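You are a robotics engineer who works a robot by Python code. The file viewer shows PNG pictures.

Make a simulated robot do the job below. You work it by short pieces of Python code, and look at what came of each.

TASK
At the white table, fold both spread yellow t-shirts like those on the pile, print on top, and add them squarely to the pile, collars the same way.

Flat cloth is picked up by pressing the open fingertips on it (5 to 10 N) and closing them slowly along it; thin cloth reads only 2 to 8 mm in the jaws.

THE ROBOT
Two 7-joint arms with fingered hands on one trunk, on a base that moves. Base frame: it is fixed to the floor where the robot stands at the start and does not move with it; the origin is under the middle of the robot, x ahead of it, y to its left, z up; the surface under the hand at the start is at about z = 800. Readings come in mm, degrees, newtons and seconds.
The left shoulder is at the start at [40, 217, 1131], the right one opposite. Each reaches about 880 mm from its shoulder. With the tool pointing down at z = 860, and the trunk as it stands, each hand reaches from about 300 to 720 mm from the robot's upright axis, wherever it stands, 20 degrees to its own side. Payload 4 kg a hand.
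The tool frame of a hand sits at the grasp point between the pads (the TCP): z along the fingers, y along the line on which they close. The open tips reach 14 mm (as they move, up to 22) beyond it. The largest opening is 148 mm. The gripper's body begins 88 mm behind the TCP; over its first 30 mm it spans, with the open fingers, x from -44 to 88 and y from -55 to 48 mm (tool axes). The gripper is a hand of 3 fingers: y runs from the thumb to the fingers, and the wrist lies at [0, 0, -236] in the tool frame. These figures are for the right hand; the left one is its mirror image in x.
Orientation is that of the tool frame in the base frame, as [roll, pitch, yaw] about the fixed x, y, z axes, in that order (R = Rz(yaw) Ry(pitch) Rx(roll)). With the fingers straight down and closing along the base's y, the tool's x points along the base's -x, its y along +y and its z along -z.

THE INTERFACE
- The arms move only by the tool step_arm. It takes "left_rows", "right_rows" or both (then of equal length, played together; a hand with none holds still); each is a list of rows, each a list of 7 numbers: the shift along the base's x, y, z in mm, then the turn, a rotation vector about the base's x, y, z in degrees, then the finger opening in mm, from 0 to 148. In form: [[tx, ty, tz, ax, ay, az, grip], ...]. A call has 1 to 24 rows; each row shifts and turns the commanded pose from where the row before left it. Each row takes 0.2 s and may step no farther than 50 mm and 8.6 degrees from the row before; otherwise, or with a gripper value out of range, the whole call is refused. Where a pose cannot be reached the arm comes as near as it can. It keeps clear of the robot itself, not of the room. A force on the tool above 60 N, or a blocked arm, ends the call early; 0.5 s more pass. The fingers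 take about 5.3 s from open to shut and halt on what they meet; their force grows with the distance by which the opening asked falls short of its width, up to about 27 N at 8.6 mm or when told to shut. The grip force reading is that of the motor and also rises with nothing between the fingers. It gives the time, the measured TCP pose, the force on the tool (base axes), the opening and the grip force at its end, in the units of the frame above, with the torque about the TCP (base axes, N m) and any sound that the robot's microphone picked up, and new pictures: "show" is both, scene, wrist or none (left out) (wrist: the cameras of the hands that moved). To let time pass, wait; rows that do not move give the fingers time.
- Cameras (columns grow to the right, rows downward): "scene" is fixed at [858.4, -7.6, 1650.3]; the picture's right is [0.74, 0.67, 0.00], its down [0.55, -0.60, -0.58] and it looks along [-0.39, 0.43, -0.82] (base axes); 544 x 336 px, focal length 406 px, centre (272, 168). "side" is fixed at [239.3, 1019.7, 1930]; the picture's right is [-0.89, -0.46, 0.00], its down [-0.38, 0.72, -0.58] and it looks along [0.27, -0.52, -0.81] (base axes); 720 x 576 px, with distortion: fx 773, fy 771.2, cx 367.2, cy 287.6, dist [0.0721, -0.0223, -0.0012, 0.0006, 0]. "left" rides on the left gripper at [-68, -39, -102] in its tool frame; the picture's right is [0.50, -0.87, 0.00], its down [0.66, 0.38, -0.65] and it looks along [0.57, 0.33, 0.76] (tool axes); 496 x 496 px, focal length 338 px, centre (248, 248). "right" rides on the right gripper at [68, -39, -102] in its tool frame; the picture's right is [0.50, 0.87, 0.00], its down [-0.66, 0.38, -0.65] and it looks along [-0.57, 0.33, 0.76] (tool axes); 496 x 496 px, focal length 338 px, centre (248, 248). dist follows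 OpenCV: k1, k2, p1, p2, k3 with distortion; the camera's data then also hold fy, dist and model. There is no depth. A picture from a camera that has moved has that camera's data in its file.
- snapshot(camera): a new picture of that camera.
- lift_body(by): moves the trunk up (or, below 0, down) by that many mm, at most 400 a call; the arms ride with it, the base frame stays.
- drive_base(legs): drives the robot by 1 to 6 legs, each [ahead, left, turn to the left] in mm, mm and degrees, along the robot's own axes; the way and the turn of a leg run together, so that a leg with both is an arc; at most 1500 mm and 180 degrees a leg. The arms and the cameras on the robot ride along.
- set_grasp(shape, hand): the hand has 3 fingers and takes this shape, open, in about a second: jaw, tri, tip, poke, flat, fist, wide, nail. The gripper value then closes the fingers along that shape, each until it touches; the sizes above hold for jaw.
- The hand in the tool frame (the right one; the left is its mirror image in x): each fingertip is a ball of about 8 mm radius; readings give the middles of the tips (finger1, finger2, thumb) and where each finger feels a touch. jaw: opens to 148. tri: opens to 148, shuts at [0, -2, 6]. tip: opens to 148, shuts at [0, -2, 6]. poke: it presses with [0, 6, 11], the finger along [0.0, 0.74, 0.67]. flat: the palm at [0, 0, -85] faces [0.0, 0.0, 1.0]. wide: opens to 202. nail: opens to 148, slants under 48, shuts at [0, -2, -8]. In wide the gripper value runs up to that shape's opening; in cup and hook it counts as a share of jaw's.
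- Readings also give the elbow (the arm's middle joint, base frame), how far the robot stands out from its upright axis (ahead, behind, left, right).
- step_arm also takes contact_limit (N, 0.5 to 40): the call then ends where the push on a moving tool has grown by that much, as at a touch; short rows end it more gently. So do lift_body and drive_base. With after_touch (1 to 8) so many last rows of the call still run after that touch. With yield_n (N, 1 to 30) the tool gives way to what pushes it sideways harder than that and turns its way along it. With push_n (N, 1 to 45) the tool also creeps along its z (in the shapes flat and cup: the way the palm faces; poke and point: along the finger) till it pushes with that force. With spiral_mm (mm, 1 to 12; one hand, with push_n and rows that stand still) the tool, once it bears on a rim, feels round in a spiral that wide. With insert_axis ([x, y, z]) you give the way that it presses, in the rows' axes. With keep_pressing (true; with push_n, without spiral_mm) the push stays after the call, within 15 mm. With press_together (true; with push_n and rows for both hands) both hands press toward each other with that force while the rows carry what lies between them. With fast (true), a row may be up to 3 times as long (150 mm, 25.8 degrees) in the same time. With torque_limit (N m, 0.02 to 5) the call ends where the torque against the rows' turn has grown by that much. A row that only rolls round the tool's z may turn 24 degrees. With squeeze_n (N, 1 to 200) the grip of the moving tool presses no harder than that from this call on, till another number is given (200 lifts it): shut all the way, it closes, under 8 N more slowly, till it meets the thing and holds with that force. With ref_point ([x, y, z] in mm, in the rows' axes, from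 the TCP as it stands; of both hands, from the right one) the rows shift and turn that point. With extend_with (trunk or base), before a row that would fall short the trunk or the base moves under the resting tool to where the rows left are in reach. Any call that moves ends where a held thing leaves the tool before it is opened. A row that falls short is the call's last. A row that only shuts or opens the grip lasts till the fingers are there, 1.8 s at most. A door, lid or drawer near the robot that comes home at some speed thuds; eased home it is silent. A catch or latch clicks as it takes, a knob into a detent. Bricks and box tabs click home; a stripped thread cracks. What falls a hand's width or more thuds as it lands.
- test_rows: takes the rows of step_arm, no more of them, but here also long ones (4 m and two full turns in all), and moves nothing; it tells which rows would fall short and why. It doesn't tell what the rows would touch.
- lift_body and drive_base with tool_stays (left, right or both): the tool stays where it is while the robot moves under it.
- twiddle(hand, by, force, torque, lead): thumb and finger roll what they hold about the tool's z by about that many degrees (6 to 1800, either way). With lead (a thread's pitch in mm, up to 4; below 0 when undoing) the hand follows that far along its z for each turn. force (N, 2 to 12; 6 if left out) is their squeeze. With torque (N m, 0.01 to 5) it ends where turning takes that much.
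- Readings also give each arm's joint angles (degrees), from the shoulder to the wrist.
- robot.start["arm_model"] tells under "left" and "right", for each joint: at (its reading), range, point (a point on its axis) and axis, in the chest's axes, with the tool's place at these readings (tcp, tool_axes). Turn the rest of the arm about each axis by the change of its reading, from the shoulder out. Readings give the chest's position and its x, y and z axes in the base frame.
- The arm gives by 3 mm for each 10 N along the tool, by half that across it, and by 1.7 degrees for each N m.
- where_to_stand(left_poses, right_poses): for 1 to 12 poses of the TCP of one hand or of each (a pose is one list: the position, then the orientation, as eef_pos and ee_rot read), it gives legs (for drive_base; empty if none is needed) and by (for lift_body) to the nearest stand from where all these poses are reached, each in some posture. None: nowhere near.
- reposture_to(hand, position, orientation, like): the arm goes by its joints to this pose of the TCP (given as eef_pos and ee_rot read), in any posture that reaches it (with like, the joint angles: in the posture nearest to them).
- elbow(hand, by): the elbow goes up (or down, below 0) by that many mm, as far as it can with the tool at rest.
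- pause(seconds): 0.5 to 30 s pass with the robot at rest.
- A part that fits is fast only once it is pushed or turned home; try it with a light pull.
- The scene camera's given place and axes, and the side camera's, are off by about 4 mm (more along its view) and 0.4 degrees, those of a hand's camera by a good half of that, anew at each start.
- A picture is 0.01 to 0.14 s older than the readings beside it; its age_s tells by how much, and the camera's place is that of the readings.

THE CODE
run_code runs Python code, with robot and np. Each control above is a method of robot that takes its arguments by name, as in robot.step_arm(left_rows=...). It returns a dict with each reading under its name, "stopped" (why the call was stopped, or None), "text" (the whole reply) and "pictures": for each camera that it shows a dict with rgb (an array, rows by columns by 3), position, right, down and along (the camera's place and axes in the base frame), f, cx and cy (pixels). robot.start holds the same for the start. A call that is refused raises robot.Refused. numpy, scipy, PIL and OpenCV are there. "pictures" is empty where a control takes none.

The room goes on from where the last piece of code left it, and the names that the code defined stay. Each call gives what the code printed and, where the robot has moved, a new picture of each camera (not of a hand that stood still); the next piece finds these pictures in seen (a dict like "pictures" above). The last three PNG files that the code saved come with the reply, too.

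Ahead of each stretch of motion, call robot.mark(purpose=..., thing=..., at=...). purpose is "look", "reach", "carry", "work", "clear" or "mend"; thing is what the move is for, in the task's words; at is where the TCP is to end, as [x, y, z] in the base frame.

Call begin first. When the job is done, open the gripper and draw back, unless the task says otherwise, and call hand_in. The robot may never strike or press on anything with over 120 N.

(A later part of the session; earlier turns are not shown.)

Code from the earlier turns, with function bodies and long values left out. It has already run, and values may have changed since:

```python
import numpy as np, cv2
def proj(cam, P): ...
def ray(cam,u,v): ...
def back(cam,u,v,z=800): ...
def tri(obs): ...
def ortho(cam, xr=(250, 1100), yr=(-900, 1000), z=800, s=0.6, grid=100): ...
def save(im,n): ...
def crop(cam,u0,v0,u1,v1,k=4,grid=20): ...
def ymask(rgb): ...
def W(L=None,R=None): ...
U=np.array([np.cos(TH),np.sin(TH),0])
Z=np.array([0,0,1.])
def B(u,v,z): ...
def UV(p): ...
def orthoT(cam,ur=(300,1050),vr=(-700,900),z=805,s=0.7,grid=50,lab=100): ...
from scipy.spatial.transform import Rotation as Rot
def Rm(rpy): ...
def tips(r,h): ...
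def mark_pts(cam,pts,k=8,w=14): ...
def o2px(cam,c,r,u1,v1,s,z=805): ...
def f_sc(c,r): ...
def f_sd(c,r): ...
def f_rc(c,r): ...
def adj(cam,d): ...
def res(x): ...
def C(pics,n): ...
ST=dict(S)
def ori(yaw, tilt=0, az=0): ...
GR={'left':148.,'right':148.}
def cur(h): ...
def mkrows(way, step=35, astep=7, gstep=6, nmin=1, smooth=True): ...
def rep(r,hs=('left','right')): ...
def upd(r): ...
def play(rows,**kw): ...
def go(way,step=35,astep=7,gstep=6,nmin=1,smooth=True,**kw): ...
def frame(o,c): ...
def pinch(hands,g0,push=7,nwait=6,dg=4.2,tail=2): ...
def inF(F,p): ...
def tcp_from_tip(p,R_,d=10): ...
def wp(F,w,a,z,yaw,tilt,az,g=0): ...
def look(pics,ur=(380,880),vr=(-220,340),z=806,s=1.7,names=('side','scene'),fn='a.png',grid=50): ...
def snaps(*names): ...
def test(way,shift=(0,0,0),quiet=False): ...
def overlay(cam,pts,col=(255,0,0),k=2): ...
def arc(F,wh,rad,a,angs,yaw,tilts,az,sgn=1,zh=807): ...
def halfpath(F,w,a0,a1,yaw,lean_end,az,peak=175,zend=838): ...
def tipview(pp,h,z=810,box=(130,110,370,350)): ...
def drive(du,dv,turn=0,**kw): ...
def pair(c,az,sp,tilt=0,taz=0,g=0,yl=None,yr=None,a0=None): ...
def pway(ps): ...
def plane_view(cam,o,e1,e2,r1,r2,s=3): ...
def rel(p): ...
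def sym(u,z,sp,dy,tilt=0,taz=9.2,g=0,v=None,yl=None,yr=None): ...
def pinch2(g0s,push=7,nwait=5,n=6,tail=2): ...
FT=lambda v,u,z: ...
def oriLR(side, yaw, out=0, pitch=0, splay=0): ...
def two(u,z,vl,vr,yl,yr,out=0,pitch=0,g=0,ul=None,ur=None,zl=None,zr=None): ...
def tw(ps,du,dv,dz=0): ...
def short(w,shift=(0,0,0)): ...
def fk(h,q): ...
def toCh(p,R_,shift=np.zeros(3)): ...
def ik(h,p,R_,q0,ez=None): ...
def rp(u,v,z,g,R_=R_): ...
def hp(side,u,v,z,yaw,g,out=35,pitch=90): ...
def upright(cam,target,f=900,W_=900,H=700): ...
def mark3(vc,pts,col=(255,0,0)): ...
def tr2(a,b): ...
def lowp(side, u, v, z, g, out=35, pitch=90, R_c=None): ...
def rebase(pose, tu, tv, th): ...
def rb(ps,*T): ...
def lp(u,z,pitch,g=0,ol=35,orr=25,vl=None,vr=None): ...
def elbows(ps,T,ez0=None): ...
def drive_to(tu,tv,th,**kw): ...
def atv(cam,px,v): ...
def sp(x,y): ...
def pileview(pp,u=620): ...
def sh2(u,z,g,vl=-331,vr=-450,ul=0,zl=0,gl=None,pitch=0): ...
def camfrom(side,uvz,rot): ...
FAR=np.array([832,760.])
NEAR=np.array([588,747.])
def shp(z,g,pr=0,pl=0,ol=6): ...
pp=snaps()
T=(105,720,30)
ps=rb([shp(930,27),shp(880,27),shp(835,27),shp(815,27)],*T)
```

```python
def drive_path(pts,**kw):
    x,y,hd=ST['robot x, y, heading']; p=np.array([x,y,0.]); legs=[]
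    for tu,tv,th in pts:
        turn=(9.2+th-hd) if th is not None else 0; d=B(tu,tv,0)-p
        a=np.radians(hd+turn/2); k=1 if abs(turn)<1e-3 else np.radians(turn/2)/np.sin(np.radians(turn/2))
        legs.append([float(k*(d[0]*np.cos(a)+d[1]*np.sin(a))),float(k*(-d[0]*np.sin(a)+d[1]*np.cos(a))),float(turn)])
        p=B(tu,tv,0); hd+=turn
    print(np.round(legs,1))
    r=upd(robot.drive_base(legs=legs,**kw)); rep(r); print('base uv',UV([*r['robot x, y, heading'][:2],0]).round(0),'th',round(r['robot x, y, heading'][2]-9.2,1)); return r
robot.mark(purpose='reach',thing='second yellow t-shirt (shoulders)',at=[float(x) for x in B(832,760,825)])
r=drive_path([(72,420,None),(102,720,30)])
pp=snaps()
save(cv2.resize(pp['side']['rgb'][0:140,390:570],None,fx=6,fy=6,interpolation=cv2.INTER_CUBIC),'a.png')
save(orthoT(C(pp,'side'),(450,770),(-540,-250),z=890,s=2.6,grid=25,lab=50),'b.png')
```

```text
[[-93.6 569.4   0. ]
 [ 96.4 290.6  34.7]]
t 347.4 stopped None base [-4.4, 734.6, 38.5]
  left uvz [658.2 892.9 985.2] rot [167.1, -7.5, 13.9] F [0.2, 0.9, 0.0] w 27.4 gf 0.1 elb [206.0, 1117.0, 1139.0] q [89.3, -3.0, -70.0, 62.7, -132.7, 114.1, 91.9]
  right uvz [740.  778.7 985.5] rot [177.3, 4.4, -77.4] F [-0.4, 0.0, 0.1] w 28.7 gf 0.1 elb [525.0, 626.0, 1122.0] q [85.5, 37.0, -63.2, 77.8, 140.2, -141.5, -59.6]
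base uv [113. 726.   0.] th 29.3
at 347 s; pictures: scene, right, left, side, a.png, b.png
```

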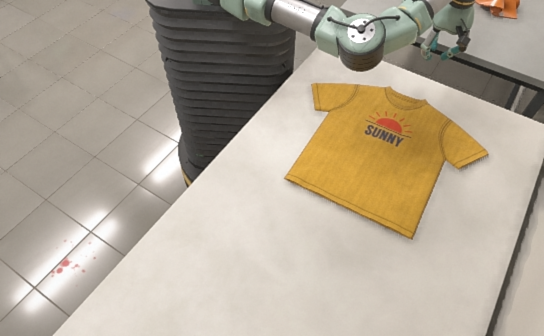

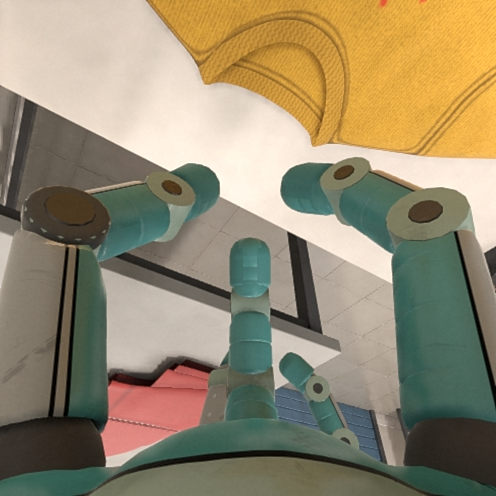

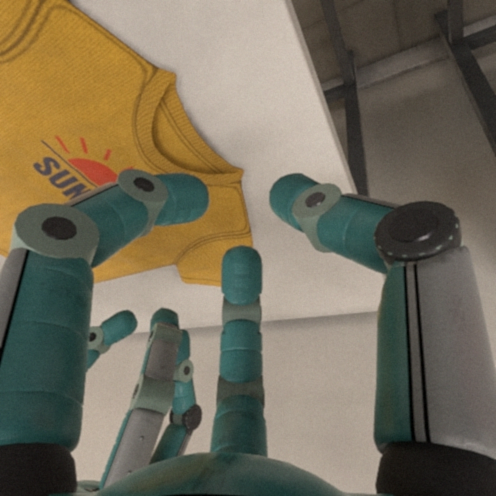

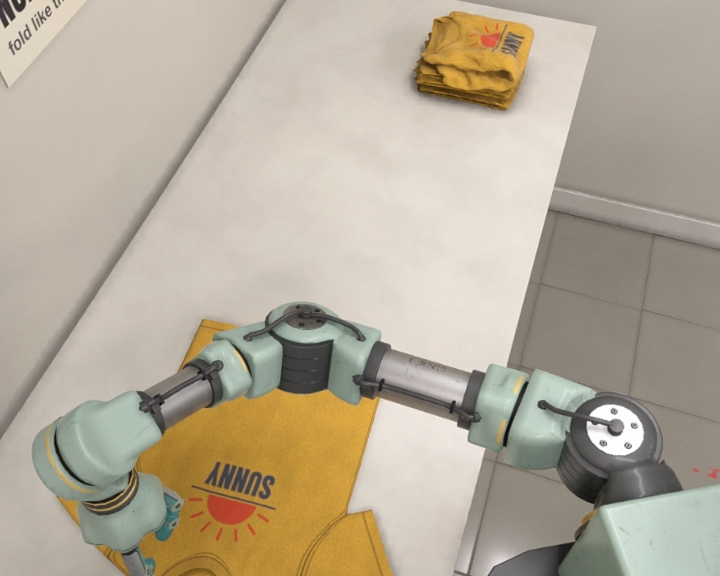

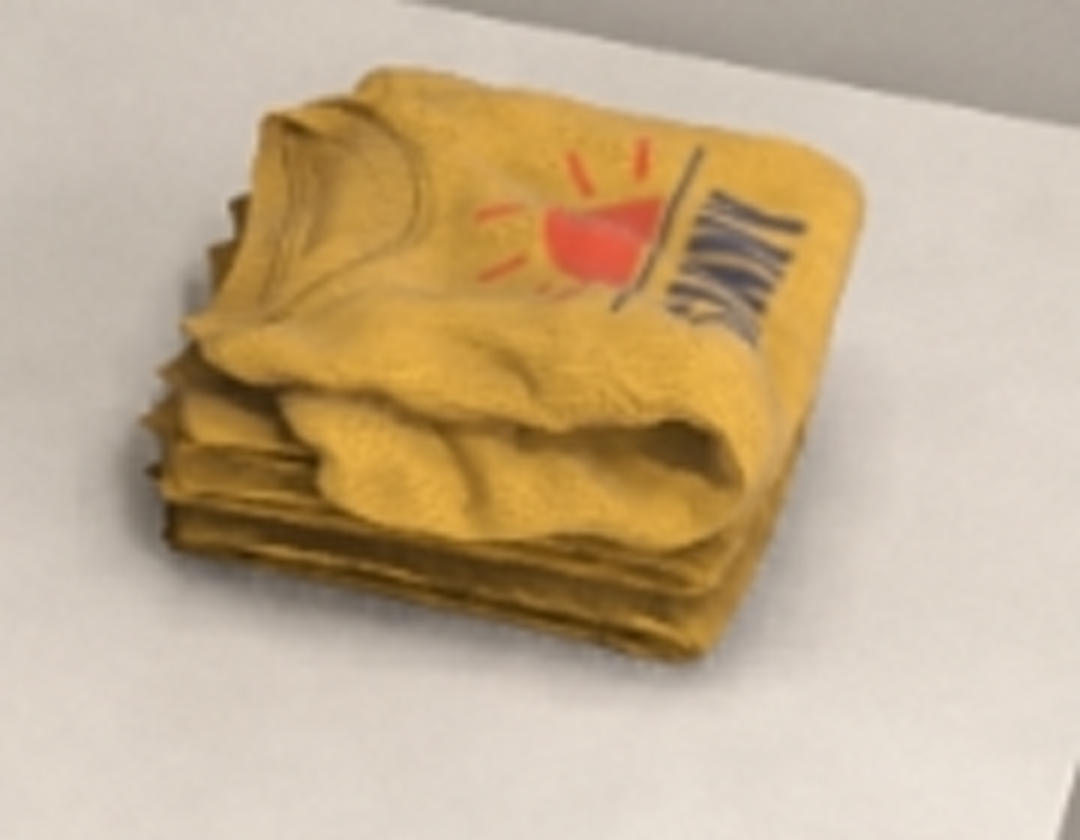

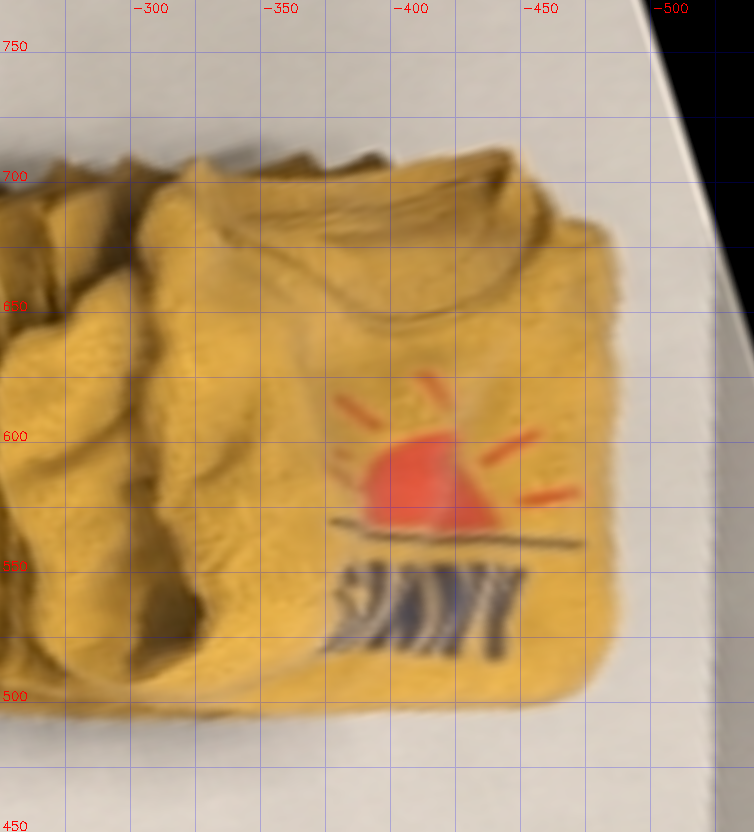

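```python
ps=[shp(900,27),shp(850,27),shp(815,27),shp(900,0),shp(1000,0)]
print(short(pway(ps)))
look(pp,(500,920),(690,860),z=806,s=2.2,names=('right','left','scene'),grid=25)
# joints on the way
CH=np.array(ST['chest position']); CA=np.array(ST['chest axes'])
for h,k in (('left',0),('right',1)):
    q=np.array(ST[h+'_joint angles'])
    for p_ in ps:
        q,e,el=ik(h,CA@(p_[k][0]-CH),Rot.from_matrix(CA)*p_[k][1],q); print(h,np.round(q),np.round(e,1),UV(CA.T@el+CH).round(0))
print([ (j['range']) for j in robot.start['arm_model']['right']['joints']] if 'joints' in robot.start['arm_model']['right'] else robot.start['arm_model']['right'].keys())
```

```text
every row is in reach
left [  80.  -16.  -74.   73. -146.  122.  131.] 0.0 [ 405.  982. 1083.]
left [  75.  -16.  -77.   72. -149.  118.  132.] 0.0 [ 398.  980. 1049.]
left [  71.  -16.  -78.   71. -150.  115.  132.] 0.0 [ 393.  977. 1026.]
left [  80.  -16.  -74.   73. -146.  122.  131.] 0.0 [ 405.  982. 1083.]
left [  93.  -18.  -70.   69. -140.  129.  127.] 0.0 [ 408.  976. 1158.]
right [  73.   21.  -31.   49.  157. -210.  -97.] 0.0 [ 609.  617. 1056.]
right [  68.   19.  -26.   48.  157. -218.  -93.] 0.0 [ 600.  622. 1024.]
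right [  65.   18.  -22.   46.  157. -224.  -91.] 0.0 [ 593.  627. 1006.]
right [  73.   21.  -32.   49.  158. -211.  -96.] 0.0 [ 610.  616. 1057.]
right [  87.   22.  -43.   42.  161. -201. -103.] 0.0 [ 617.  618. 1137.]
dict_keys(['at', 'range', 'point', 'axis', 'slides', 'tcp', 'tool_axes'])
at 347 s; pictures: scene, side, a.png
```

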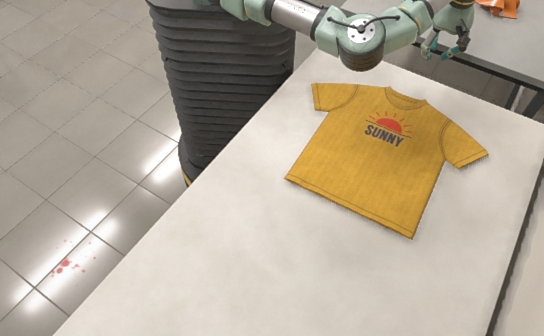

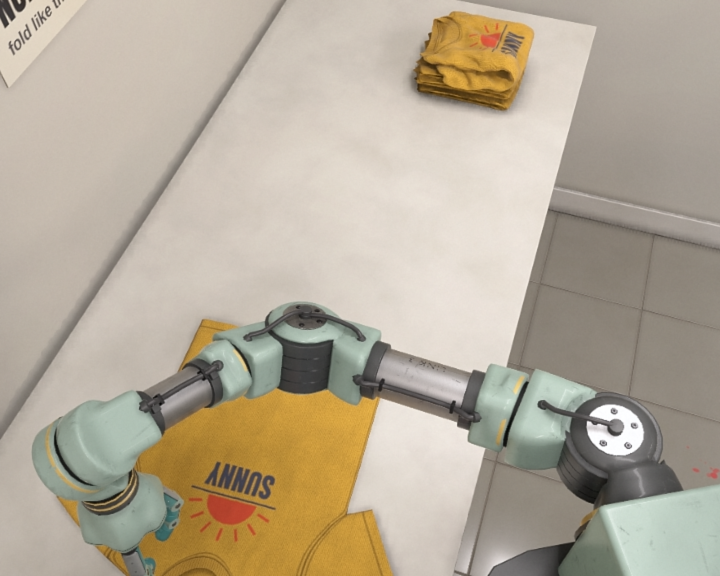

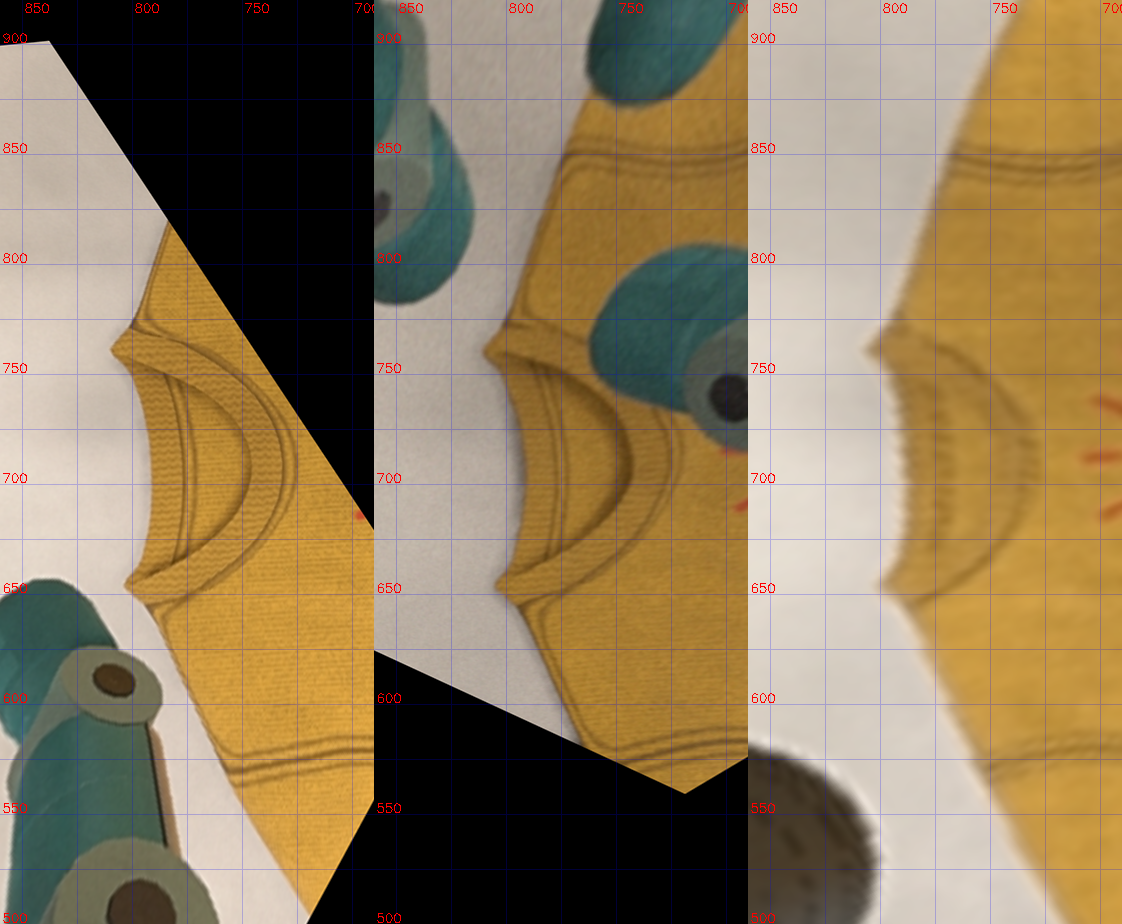

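```python
robot.mark(purpose='reach',thing='second yellow t-shirt (shoulders)',at=[float(x) for x in B(832,760,825)])
r=go(pway([shp(885,27),shp(835,27)]),step=35,astep=8)
pp=snaps('left','right')
save(np.hstack([tipview(pp,'left',808),tipview(pp,'right',808)]),'a.png')
for h in ('left','right'): print(h,[UV(t).round(0) for t in tips(ST,h)])
```

```text
t 350.8 stopped None base [-4.4, 734.6, 38.5]
  left uvz [587.1 748.1 844.8] rot [173.8, -0.1, 34.9] F [0.0, 0.7, 0.1] w 27.0 gf 0.1 elb [233.0, 1037.0, 1056.0] q [76.3, -15.6, -81.7, 72.7, -141.9, 110.9, 136.9]
  right uvz [831.9 760.9 845.4] rot [179.9, -0.1, -9.0] F [-0.2, -0.6, 0.1] w 27.7 gf 0.0 elb [502.0, 684.0, 1040.0] q [70.6, 25.5, -45.7, 49.6, 99.0, -129.2, -163.6]
left [array([575., 729., 840.]), array([609., 746., 841.]), array([578., 768., 836.])]
right [array([847., 746., 839.]), array([811., 756., 839.]), array([839., 780., 839.])]
at 351 s; pictures: scene, right, left, side, a.png
```

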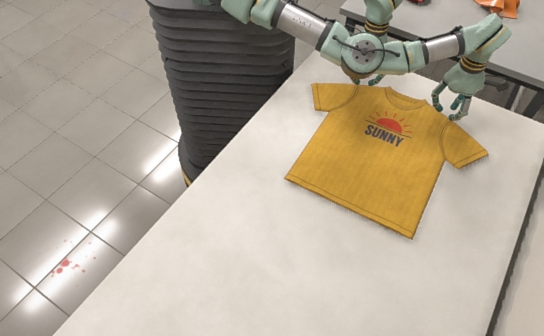

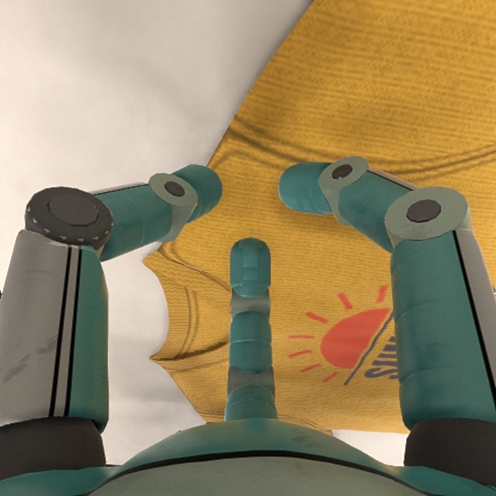

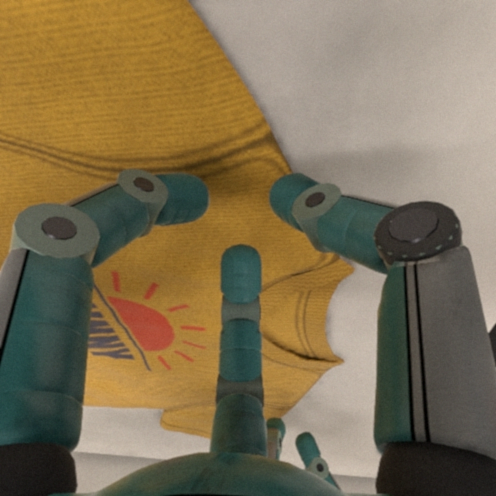

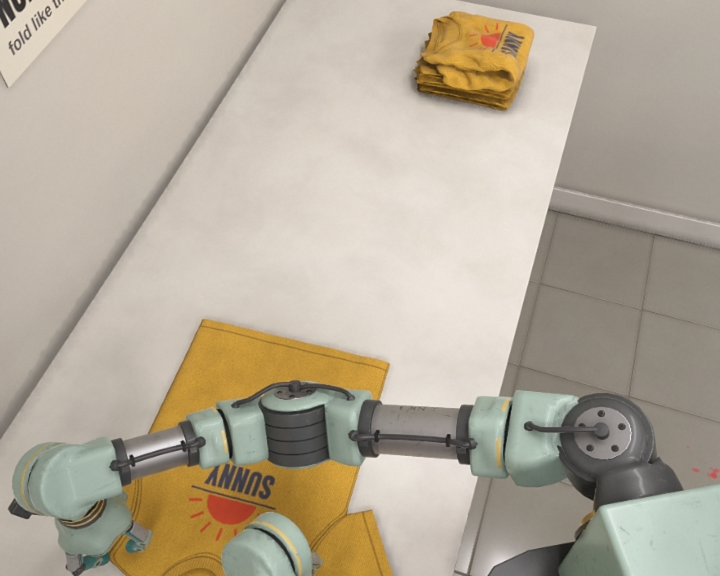

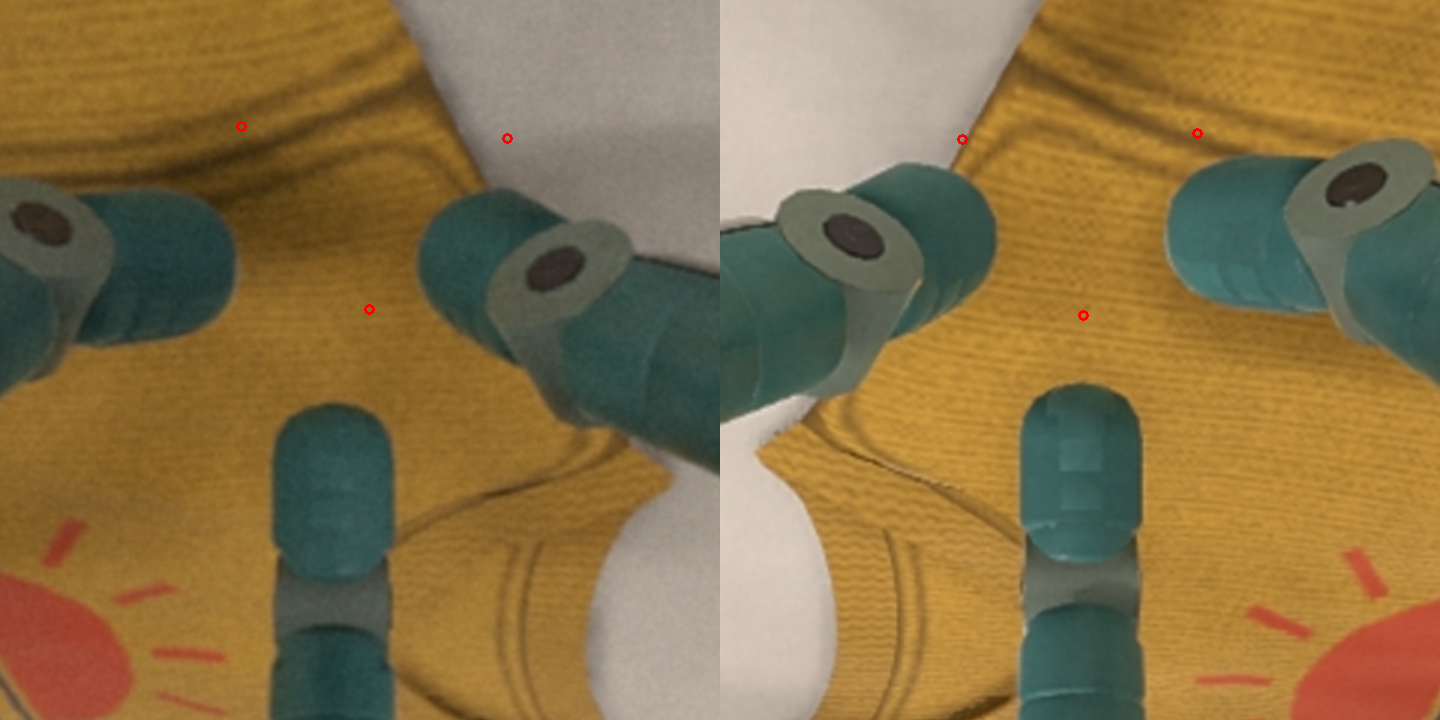

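```python
FAR=np.array([832.5,761.5]); NEAR=np.array([588.5,746.])
r=go(pway([shp(815,27)]),step=12)
r=pinch2({'left':27,'right':27},push=6,nwait=5)
pp=snaps('left','right')
save(np.hstack([tipview(pp,'left',808),tipview(pp,'right',808)]),'a.png')
```

```text
t 351.9 stopped None base [-4.4, 734.6, 38.5]
  left uvz [588.  747.  825.4] rot [174.4, 0.1, 34.9] F [-0.5, 0.0, 0.5] w 27.0 gf 0.1 elb [233.0, 1033.0, 1051.0] q [75.6, -16.1, -84.4, 70.9, -140.1, 107.6, 137.9]
  right uvz [832.4 760.7 824.6] rot [179.9, -0.1, -9.0] F [0.4, 1.3, -0.4] w 27.7 gf 0.0 elb [499.0, 686.0, 1031.0] q [69.0, 25.0, -45.6, 48.0, 95.8, -125.5, -166.8]
t 356.3 stopped None base [-4.4, 734.6, 38.5]
  left uvz [588.4 746.1 813.2] rot [174.3, 0.0, 34.9] F [-0.3, 1.5, 6.3] w 12.4 gf 26.6 elb [232.0, 1030.0, 1043.0] q [74.3, -16.5, -85.0, 69.6, -140.5, 106.3, 137.7]
  right uvz [832.6 761.2 812.6] rot [-179.8, 0.1, -9.0] F [0.1, 0.0, 5.5] w 12.2 gf 27.1 elb [497.0, 688.0, 1026.0] q [68.2, 24.5, -45.3, 46.4, 93.7, -122.7, -169.5]
at 356 s; pictures: scene, right, left, side, a.png
```

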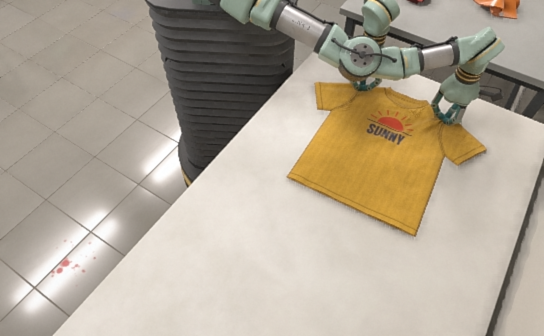

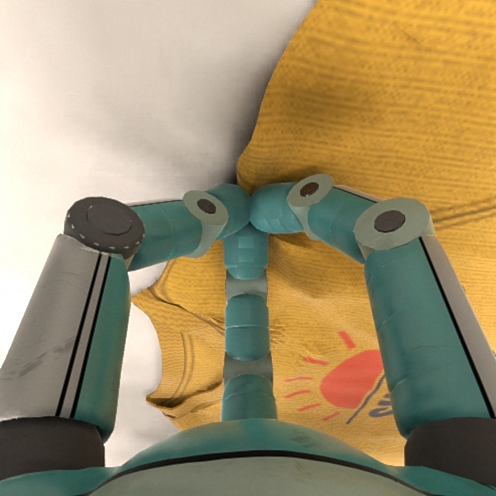

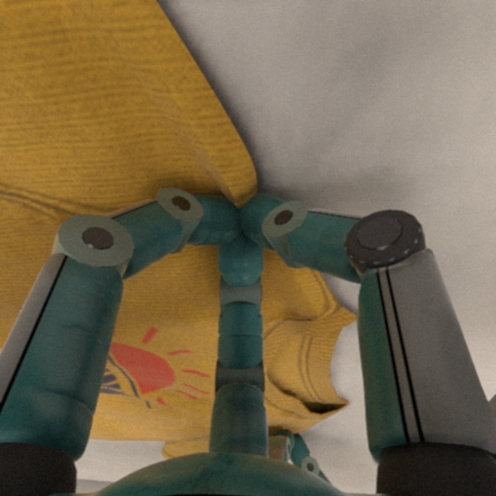

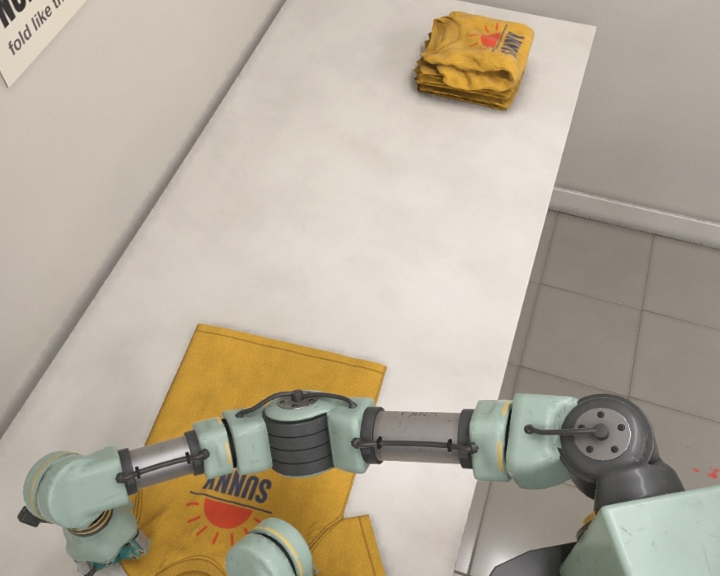

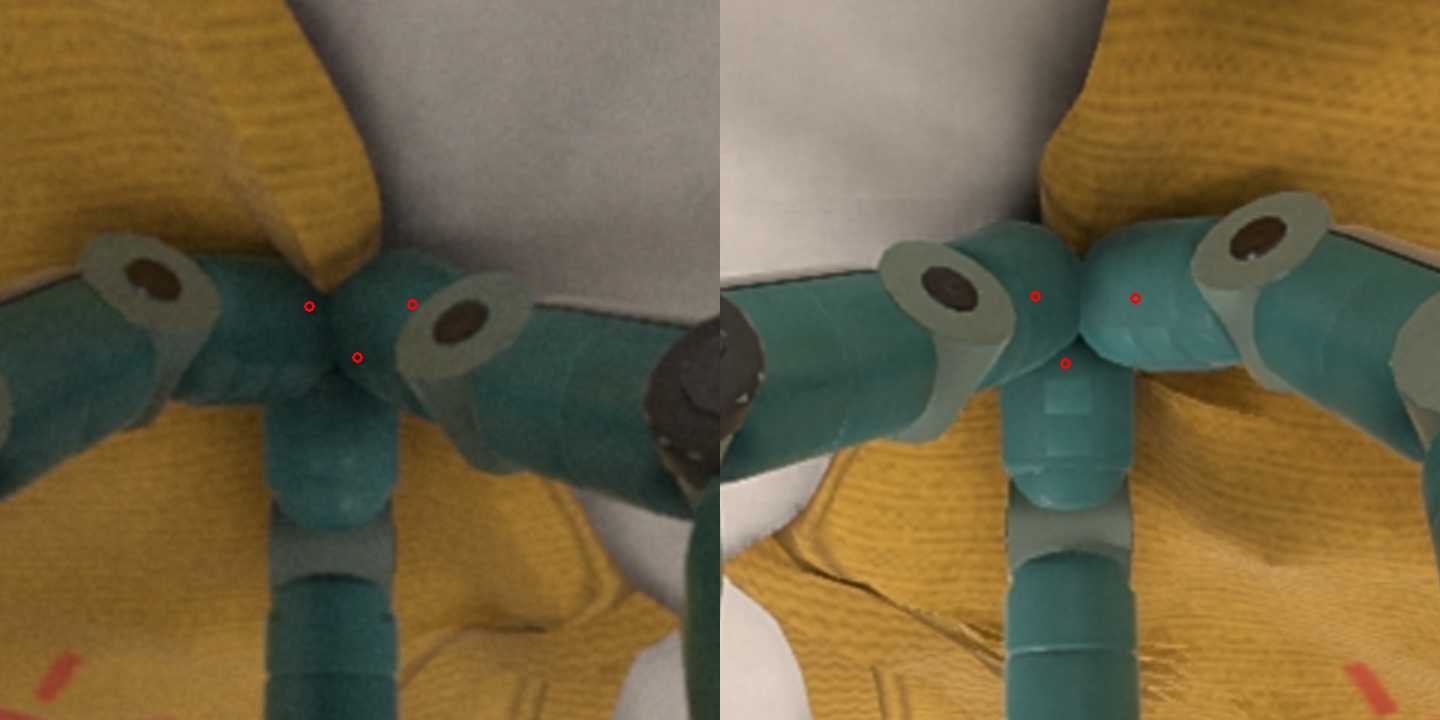

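```python
def hang(cu,cv,z,az,sp=242,out=0,pitch=0,g=0,ol=None,orr=None):
    # two shoulder grips: az = direction from right to left hand in the table frame; pitch = wrists lean to the print's side
    d=np.array([np.cos(np.radians(az)),np.sin(np.radians(az))]); o=[]
    for side,s_,y in (('left',1,215-93.6),('right',-1,171-93.6)):
        oo=out if (ol if side=='left' else orr) is None else (ol if side=='left' else orr)
        R_=Rot.from_euler('z',az-90,degrees=True)*oriLR(side,y,oo,pitch)
        p=np.array([cu,cv])+s_*sp/2*d
        o.append((tcp_from_tip(B(p[0],p[1],z),R_),R_,g))
    return tuple(o)
p0=hang(710.5,753.7,803,183.6,244.5); print([UV(p[0]).round(0) for p in p0],[p[1].as_euler('xyz',degrees=True).round(0) for p in p0])
ps=[hang(710.5,750,835,183.6,240,ol=2),hang(710,740,880,182,240,ol=4)]
print(short(pway(ps)))
robot.mark(purpose='work',thing='second yellow t-shirt (turn it over by the shoulders)',at=[float(x) for x in ps[-1][1][0]])
r=go(pway(ps),step=14)
pp=snaps('left','right')
```

```text
[array([588., 746., 813.]), array([833., 761., 813.])] [array([-180.,    0.,   35.]), array([-180.,    0.,   -9.])]
every row is in reach
t 358.1 stopped None base [-4.4, 734.6, 38.5]
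  left uvz [589.1 735.  887.7] rot [178.5, -3.3, 33.7] F [-0.2, 0.6, -0.1] w 12.2 gf 26.8 elb [247.0, 1014.0, 1106.0] q [84.9, -20.3, -84.7, 70.0, -138.0, 113.9, 137.2]
  right uvz [829.7 743.9 886.5] rot [179.9, 0.0, -10.5] F [-0.1, 1.1, -0.5] w 12.2 gf 27.1 elb [511.0, 667.0, 1058.0] q [73.3, 28.8, -46.4, 54.3, 108.1, -137.7, -154.7]
at 358 s; pictures: scene, right, left, side
```

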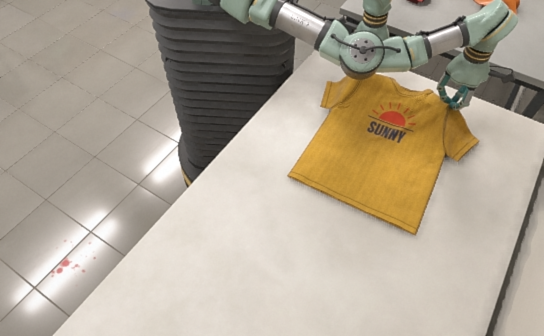

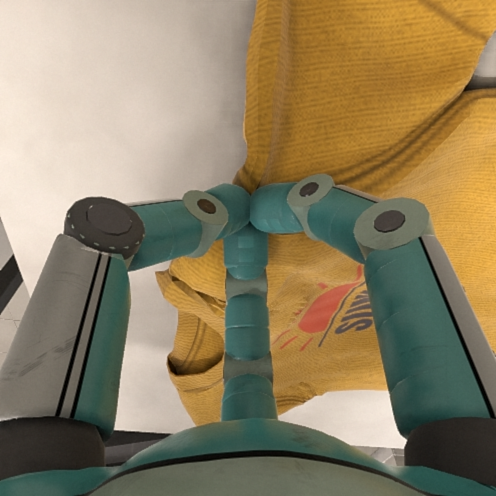

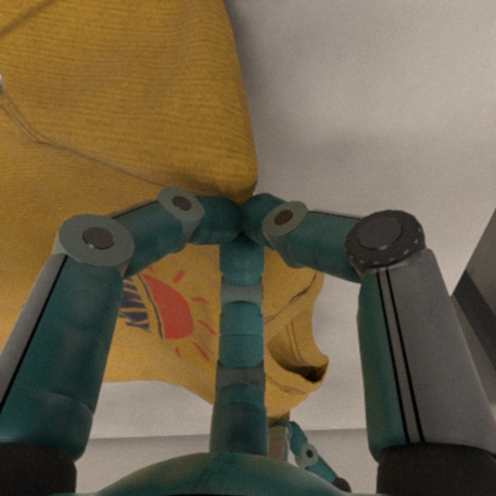

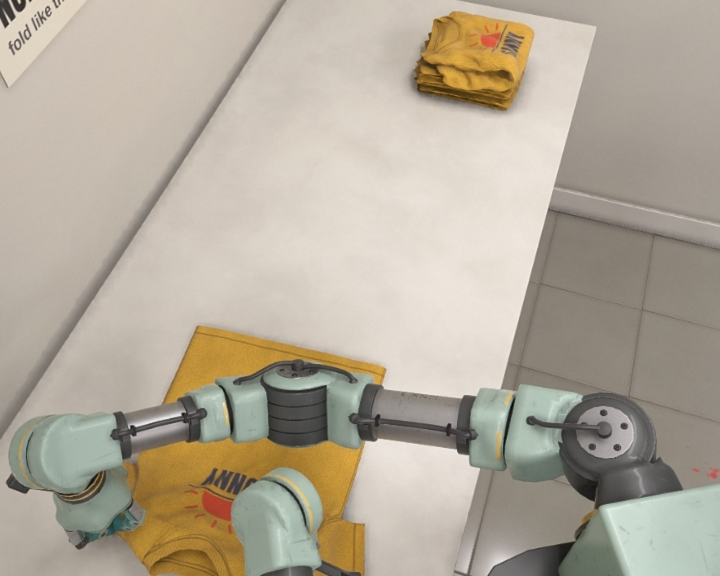

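```python
p_up=[hang(705,730,950,180,241,ol=6),hang(700,735,1030,174,242,ol=8,orr=4)]
print('up',short(pway(p_up)))
T=(95,360,0)
# after the trunk has risen 200 and the base has moved: poses in start-height terms
x,y,hd=ST['robot x, y, heading']
c=Rot.from_euler('z',-(hd-9.2),degrees=True).apply([700-113,735-726,0])[:2]+T[:2]; print(c,174-(hd-9.2))
p_rot=[hang(680,190,1030,125,242,out=10),hang(750,310,1030,102,242,out=12,pitch=5),hang(810,400,1025,90,242,out=15,pitch=12)]
p_dn=[hang(800,400,990,90,242,out=18,pitch=15),hang(740,400,900,90,242,out=22,pitch=22),hang(650,400,820,90,242,out=25,pitch=30)]
print('rot',short(pway(p_up+rb(p_rot+p_dn,*T))))
```

```text
up every row is in reach
[611.30910498  80.58112428] 144.7
rot right hand would fall short: row 3, 4 (row 3: the arm is stretched; short by 29.0 mm and 6.0 degrees
at 359 s; pictures: scene, side
```

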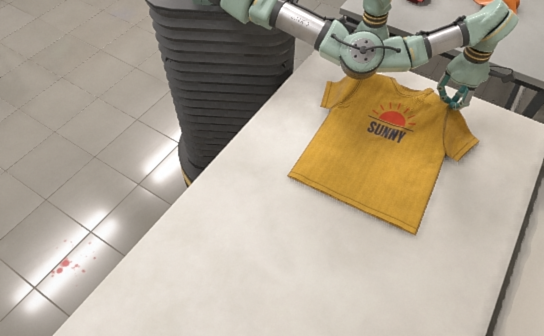

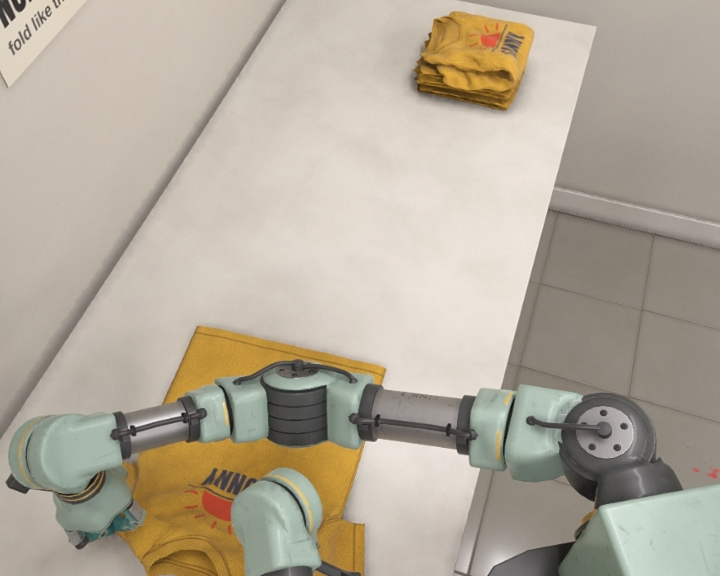

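```python
T=(112,355,0)
p_rot=[hang(650,210,1030,125,242,out=10,pitch=6),hang(740,330,1030,102,242,out=13,pitch=15),hang(850,400,1022,90,242,out=15,pitch=26)]
p_dn=[hang(800,400,975,90,242,out=18,pitch=28),hang(710,400,880,90,242,out=22,pitch=30),hang(610,400,760,90,242,out=28,pitch=38)]
print('rot',short(pway(p_up+rb(p_rot+p_dn,*T))))
T2=(-55,355,0)
for pit,out in ((55,32),(65,35),(70,38),(80,38)):
    p_fin=[hang(400,400,670,90,242,out=(28+out)/2,pitch=(38+pit)/2),hang(363,400,615,90,242,out=out,pitch=pit)]
    print(pit,short(pway(p_up+rb(p_rot+p_dn,*T)+rb(p_fin,*T2))))
```

```text
rot every row is in reach
55 every row is in reach
65 every row is in reach
70 every row is in reach
80 every row is in reach
at 359 s; pictures: scene, side
```

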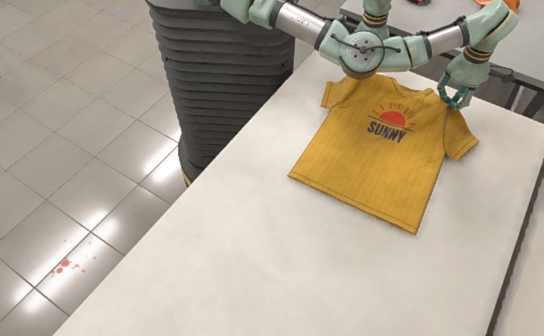

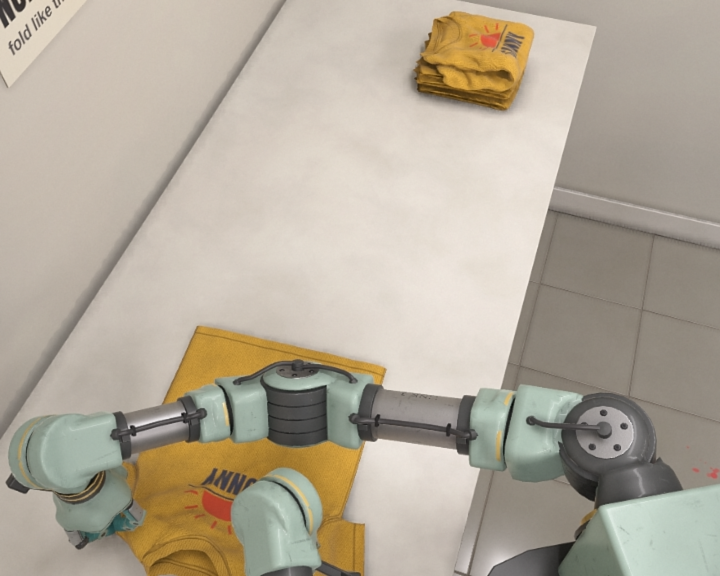

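```python
robot.mark(purpose='work',thing='second yellow t-shirt (turn it over by the shoulders)',at=[float(x) for x in p_up[-1][1][0]+200*Z])
r=go(pway(p_up),step=22)
r=upd(robot.lift_body(by=200)); rep(r); print(r['trunk travel left (down, up)'])
```

```text
STOPPED time_s: 360.9
left_eef_pos: [455.0, 822.5, 1011.7]
left_ee_rot: [177.1, -6.8, 27.6]
left_contact_force: [-0.5, 0.4, -0.7]
left_wrist_torque: [-0.05, -0.12, 0.02]
left_width: 0.0
left_grasp_force: 6.1
left_shape: jaw
left_fingertips: [[-8.6, 3.7, 6.0], [5.6, 3.2, 5.8], [0.1, -9.3, 5.7]]
left_joint angles: [98.9, -18.0, -77.4, 74.4, -132.5, 120.9, 130.3]
left_elbow: [240.0, 1025.0, 1190.0]
right_eef_pos: [696.8, 846.5, 1012.8]
right_ee_rot: [179.2, 2.4, -16.4]
right_contact_force: [0.3, 0.4, -0.9]
right_wrist_torque: [-0.1, 0.05, -0.02]
right_width: 12.1
right_grasp_force: 26.8
right_shape: jaw
right_fingertips: [[6.9, 4.1, 2.8], [-6.3, 1.5, 2.2], [0.6, -7.4, 3.1]]
right_joint angles: [92.3, 32.4, -63.7, 49.7, 136.2, -149.4, -138.7]
right_elbow: [520.0, 654.0, 1157.0]
left joints allow a turn about the tool's z of: [310.0, -60.0]
right joints allow a turn about the tool's z of: [340.0, -40.0]
trunk travel left (down, up): [-301.0, 204.0]
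robot x, y, heading: [-4.4, 734.6, 38.5]
stands out: [720.0, 280.0, 280.0, 460.0]
chest position: [0.6, 736.1, 1130.1]
chest axes: [[0.7837, 0.6212, -0.005], [-0.6212, 0.7837, 0.0021], [0.0052, 0.0015, 1.0]]
stopped in row 7 (left hand): the held thing left the tool; the commanded pose is now the measured one
t 360.9 stopped stopped in row 7 (left hand): the held thing left the tool; the commanded pose is now the measured one base [-4.4, 734.6, 38.5]
  left uvz [ 580.6  739.2 1011.7] rot [177.1, -6.8, 27.6] F [-0.5, 0.4, -0.7] w 0.0 gf 6.1 elb [240.0, 1025.0, 1190.0] q [98.9, -18.0, -77.4, 74.4, -132.5, 120.9, 130.3]
  right uvz [ 823.2  724.2 1012.8] rot [179.2, 2.4, -16.4] F [0.3, 0.4, -0.9] w 12.1 gf 26.8 elb [520.0, 654.0, 1157.0] q [92.3, 32.4, -63.7, 49.7, 136.2, -149.4, -138.7]
t 364.1 stopped None base [-4.4, 734.6, 38.5]
  left uvz [ 581.4  738.7 1210.6] rot [177.1, -6.7, 27.5] F [-0.1, 0.8, -0.4] w 0.0 gf 2.9 elb [240.0, 1025.0, 1389.0] q [98.9, -18.0, -77.6, 74.7, -132.3, 120.8, 130.7]
  right uvz [ 823.9  724.6 1211.5] rot [179.2, 2.4, -16.4] F [0.0, 1.4, -0.7] w 12.1 gf 26.7 elb [521.0, 653.0, 1356.0] q [92.1, 32.5, -63.6, 50.2, 136.3, -149.5, -138.2]
[-501.0, 4.0]
at 364 s; pictures: scene, right, left, side
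```

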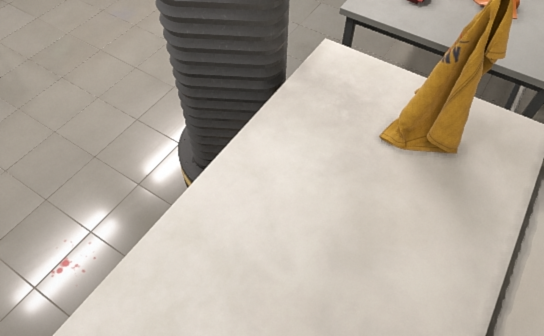

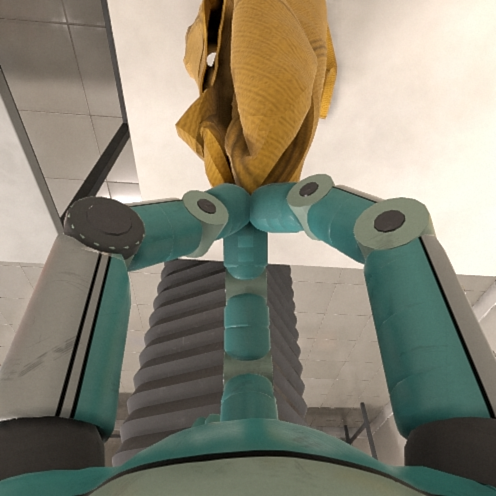

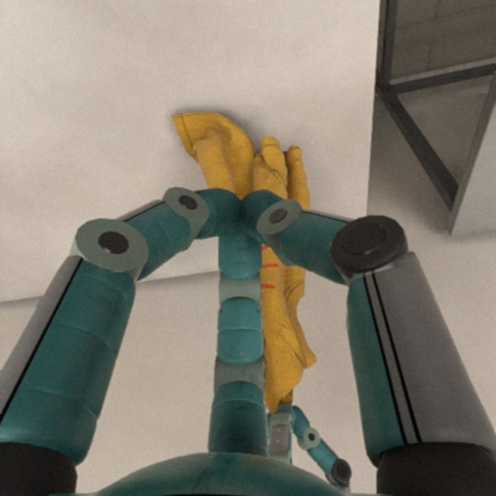

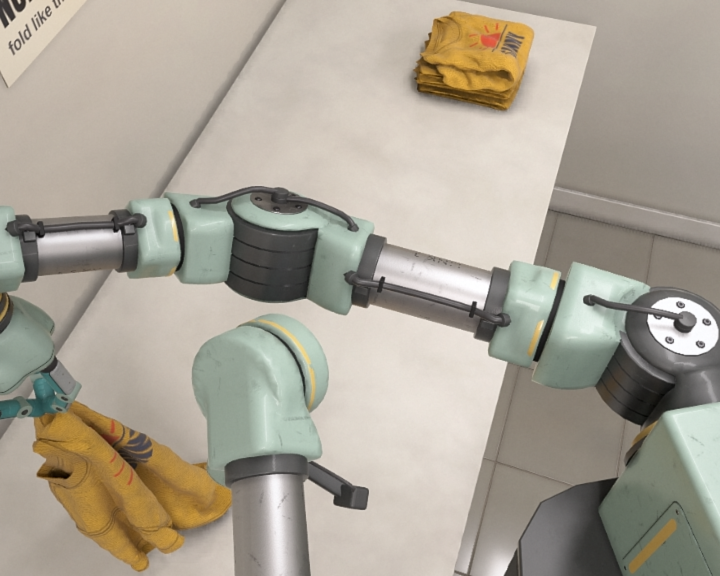

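```python
pp=snaps()
save(cv2.resize(pp['side']['rgb'][370:576,0:260],None,fx=4.5,fy=4.5,interpolation=cv2.INTER_CUBIC),'a.png')
save(cv2.resize(pp['scene']['rgb'][0:170,360:544],None,fx=5,fy=5,interpolation=cv2.INTER_CUBIC),'b.png')
save(np.hstack([cv2.resize(pp['right']['rgb'][0:220,140:370],None,fx=3.5,fy=3.5,interpolation=cv2.INTER_CUBIC),cv2.resize(pp['left']['rgb'][90:440,150:350],(440,770),interpolation=cv2.INTER_CUBIC)]),'c.png')
```

```text
at 366 s; pictures: a.png, b.png, c.png
```

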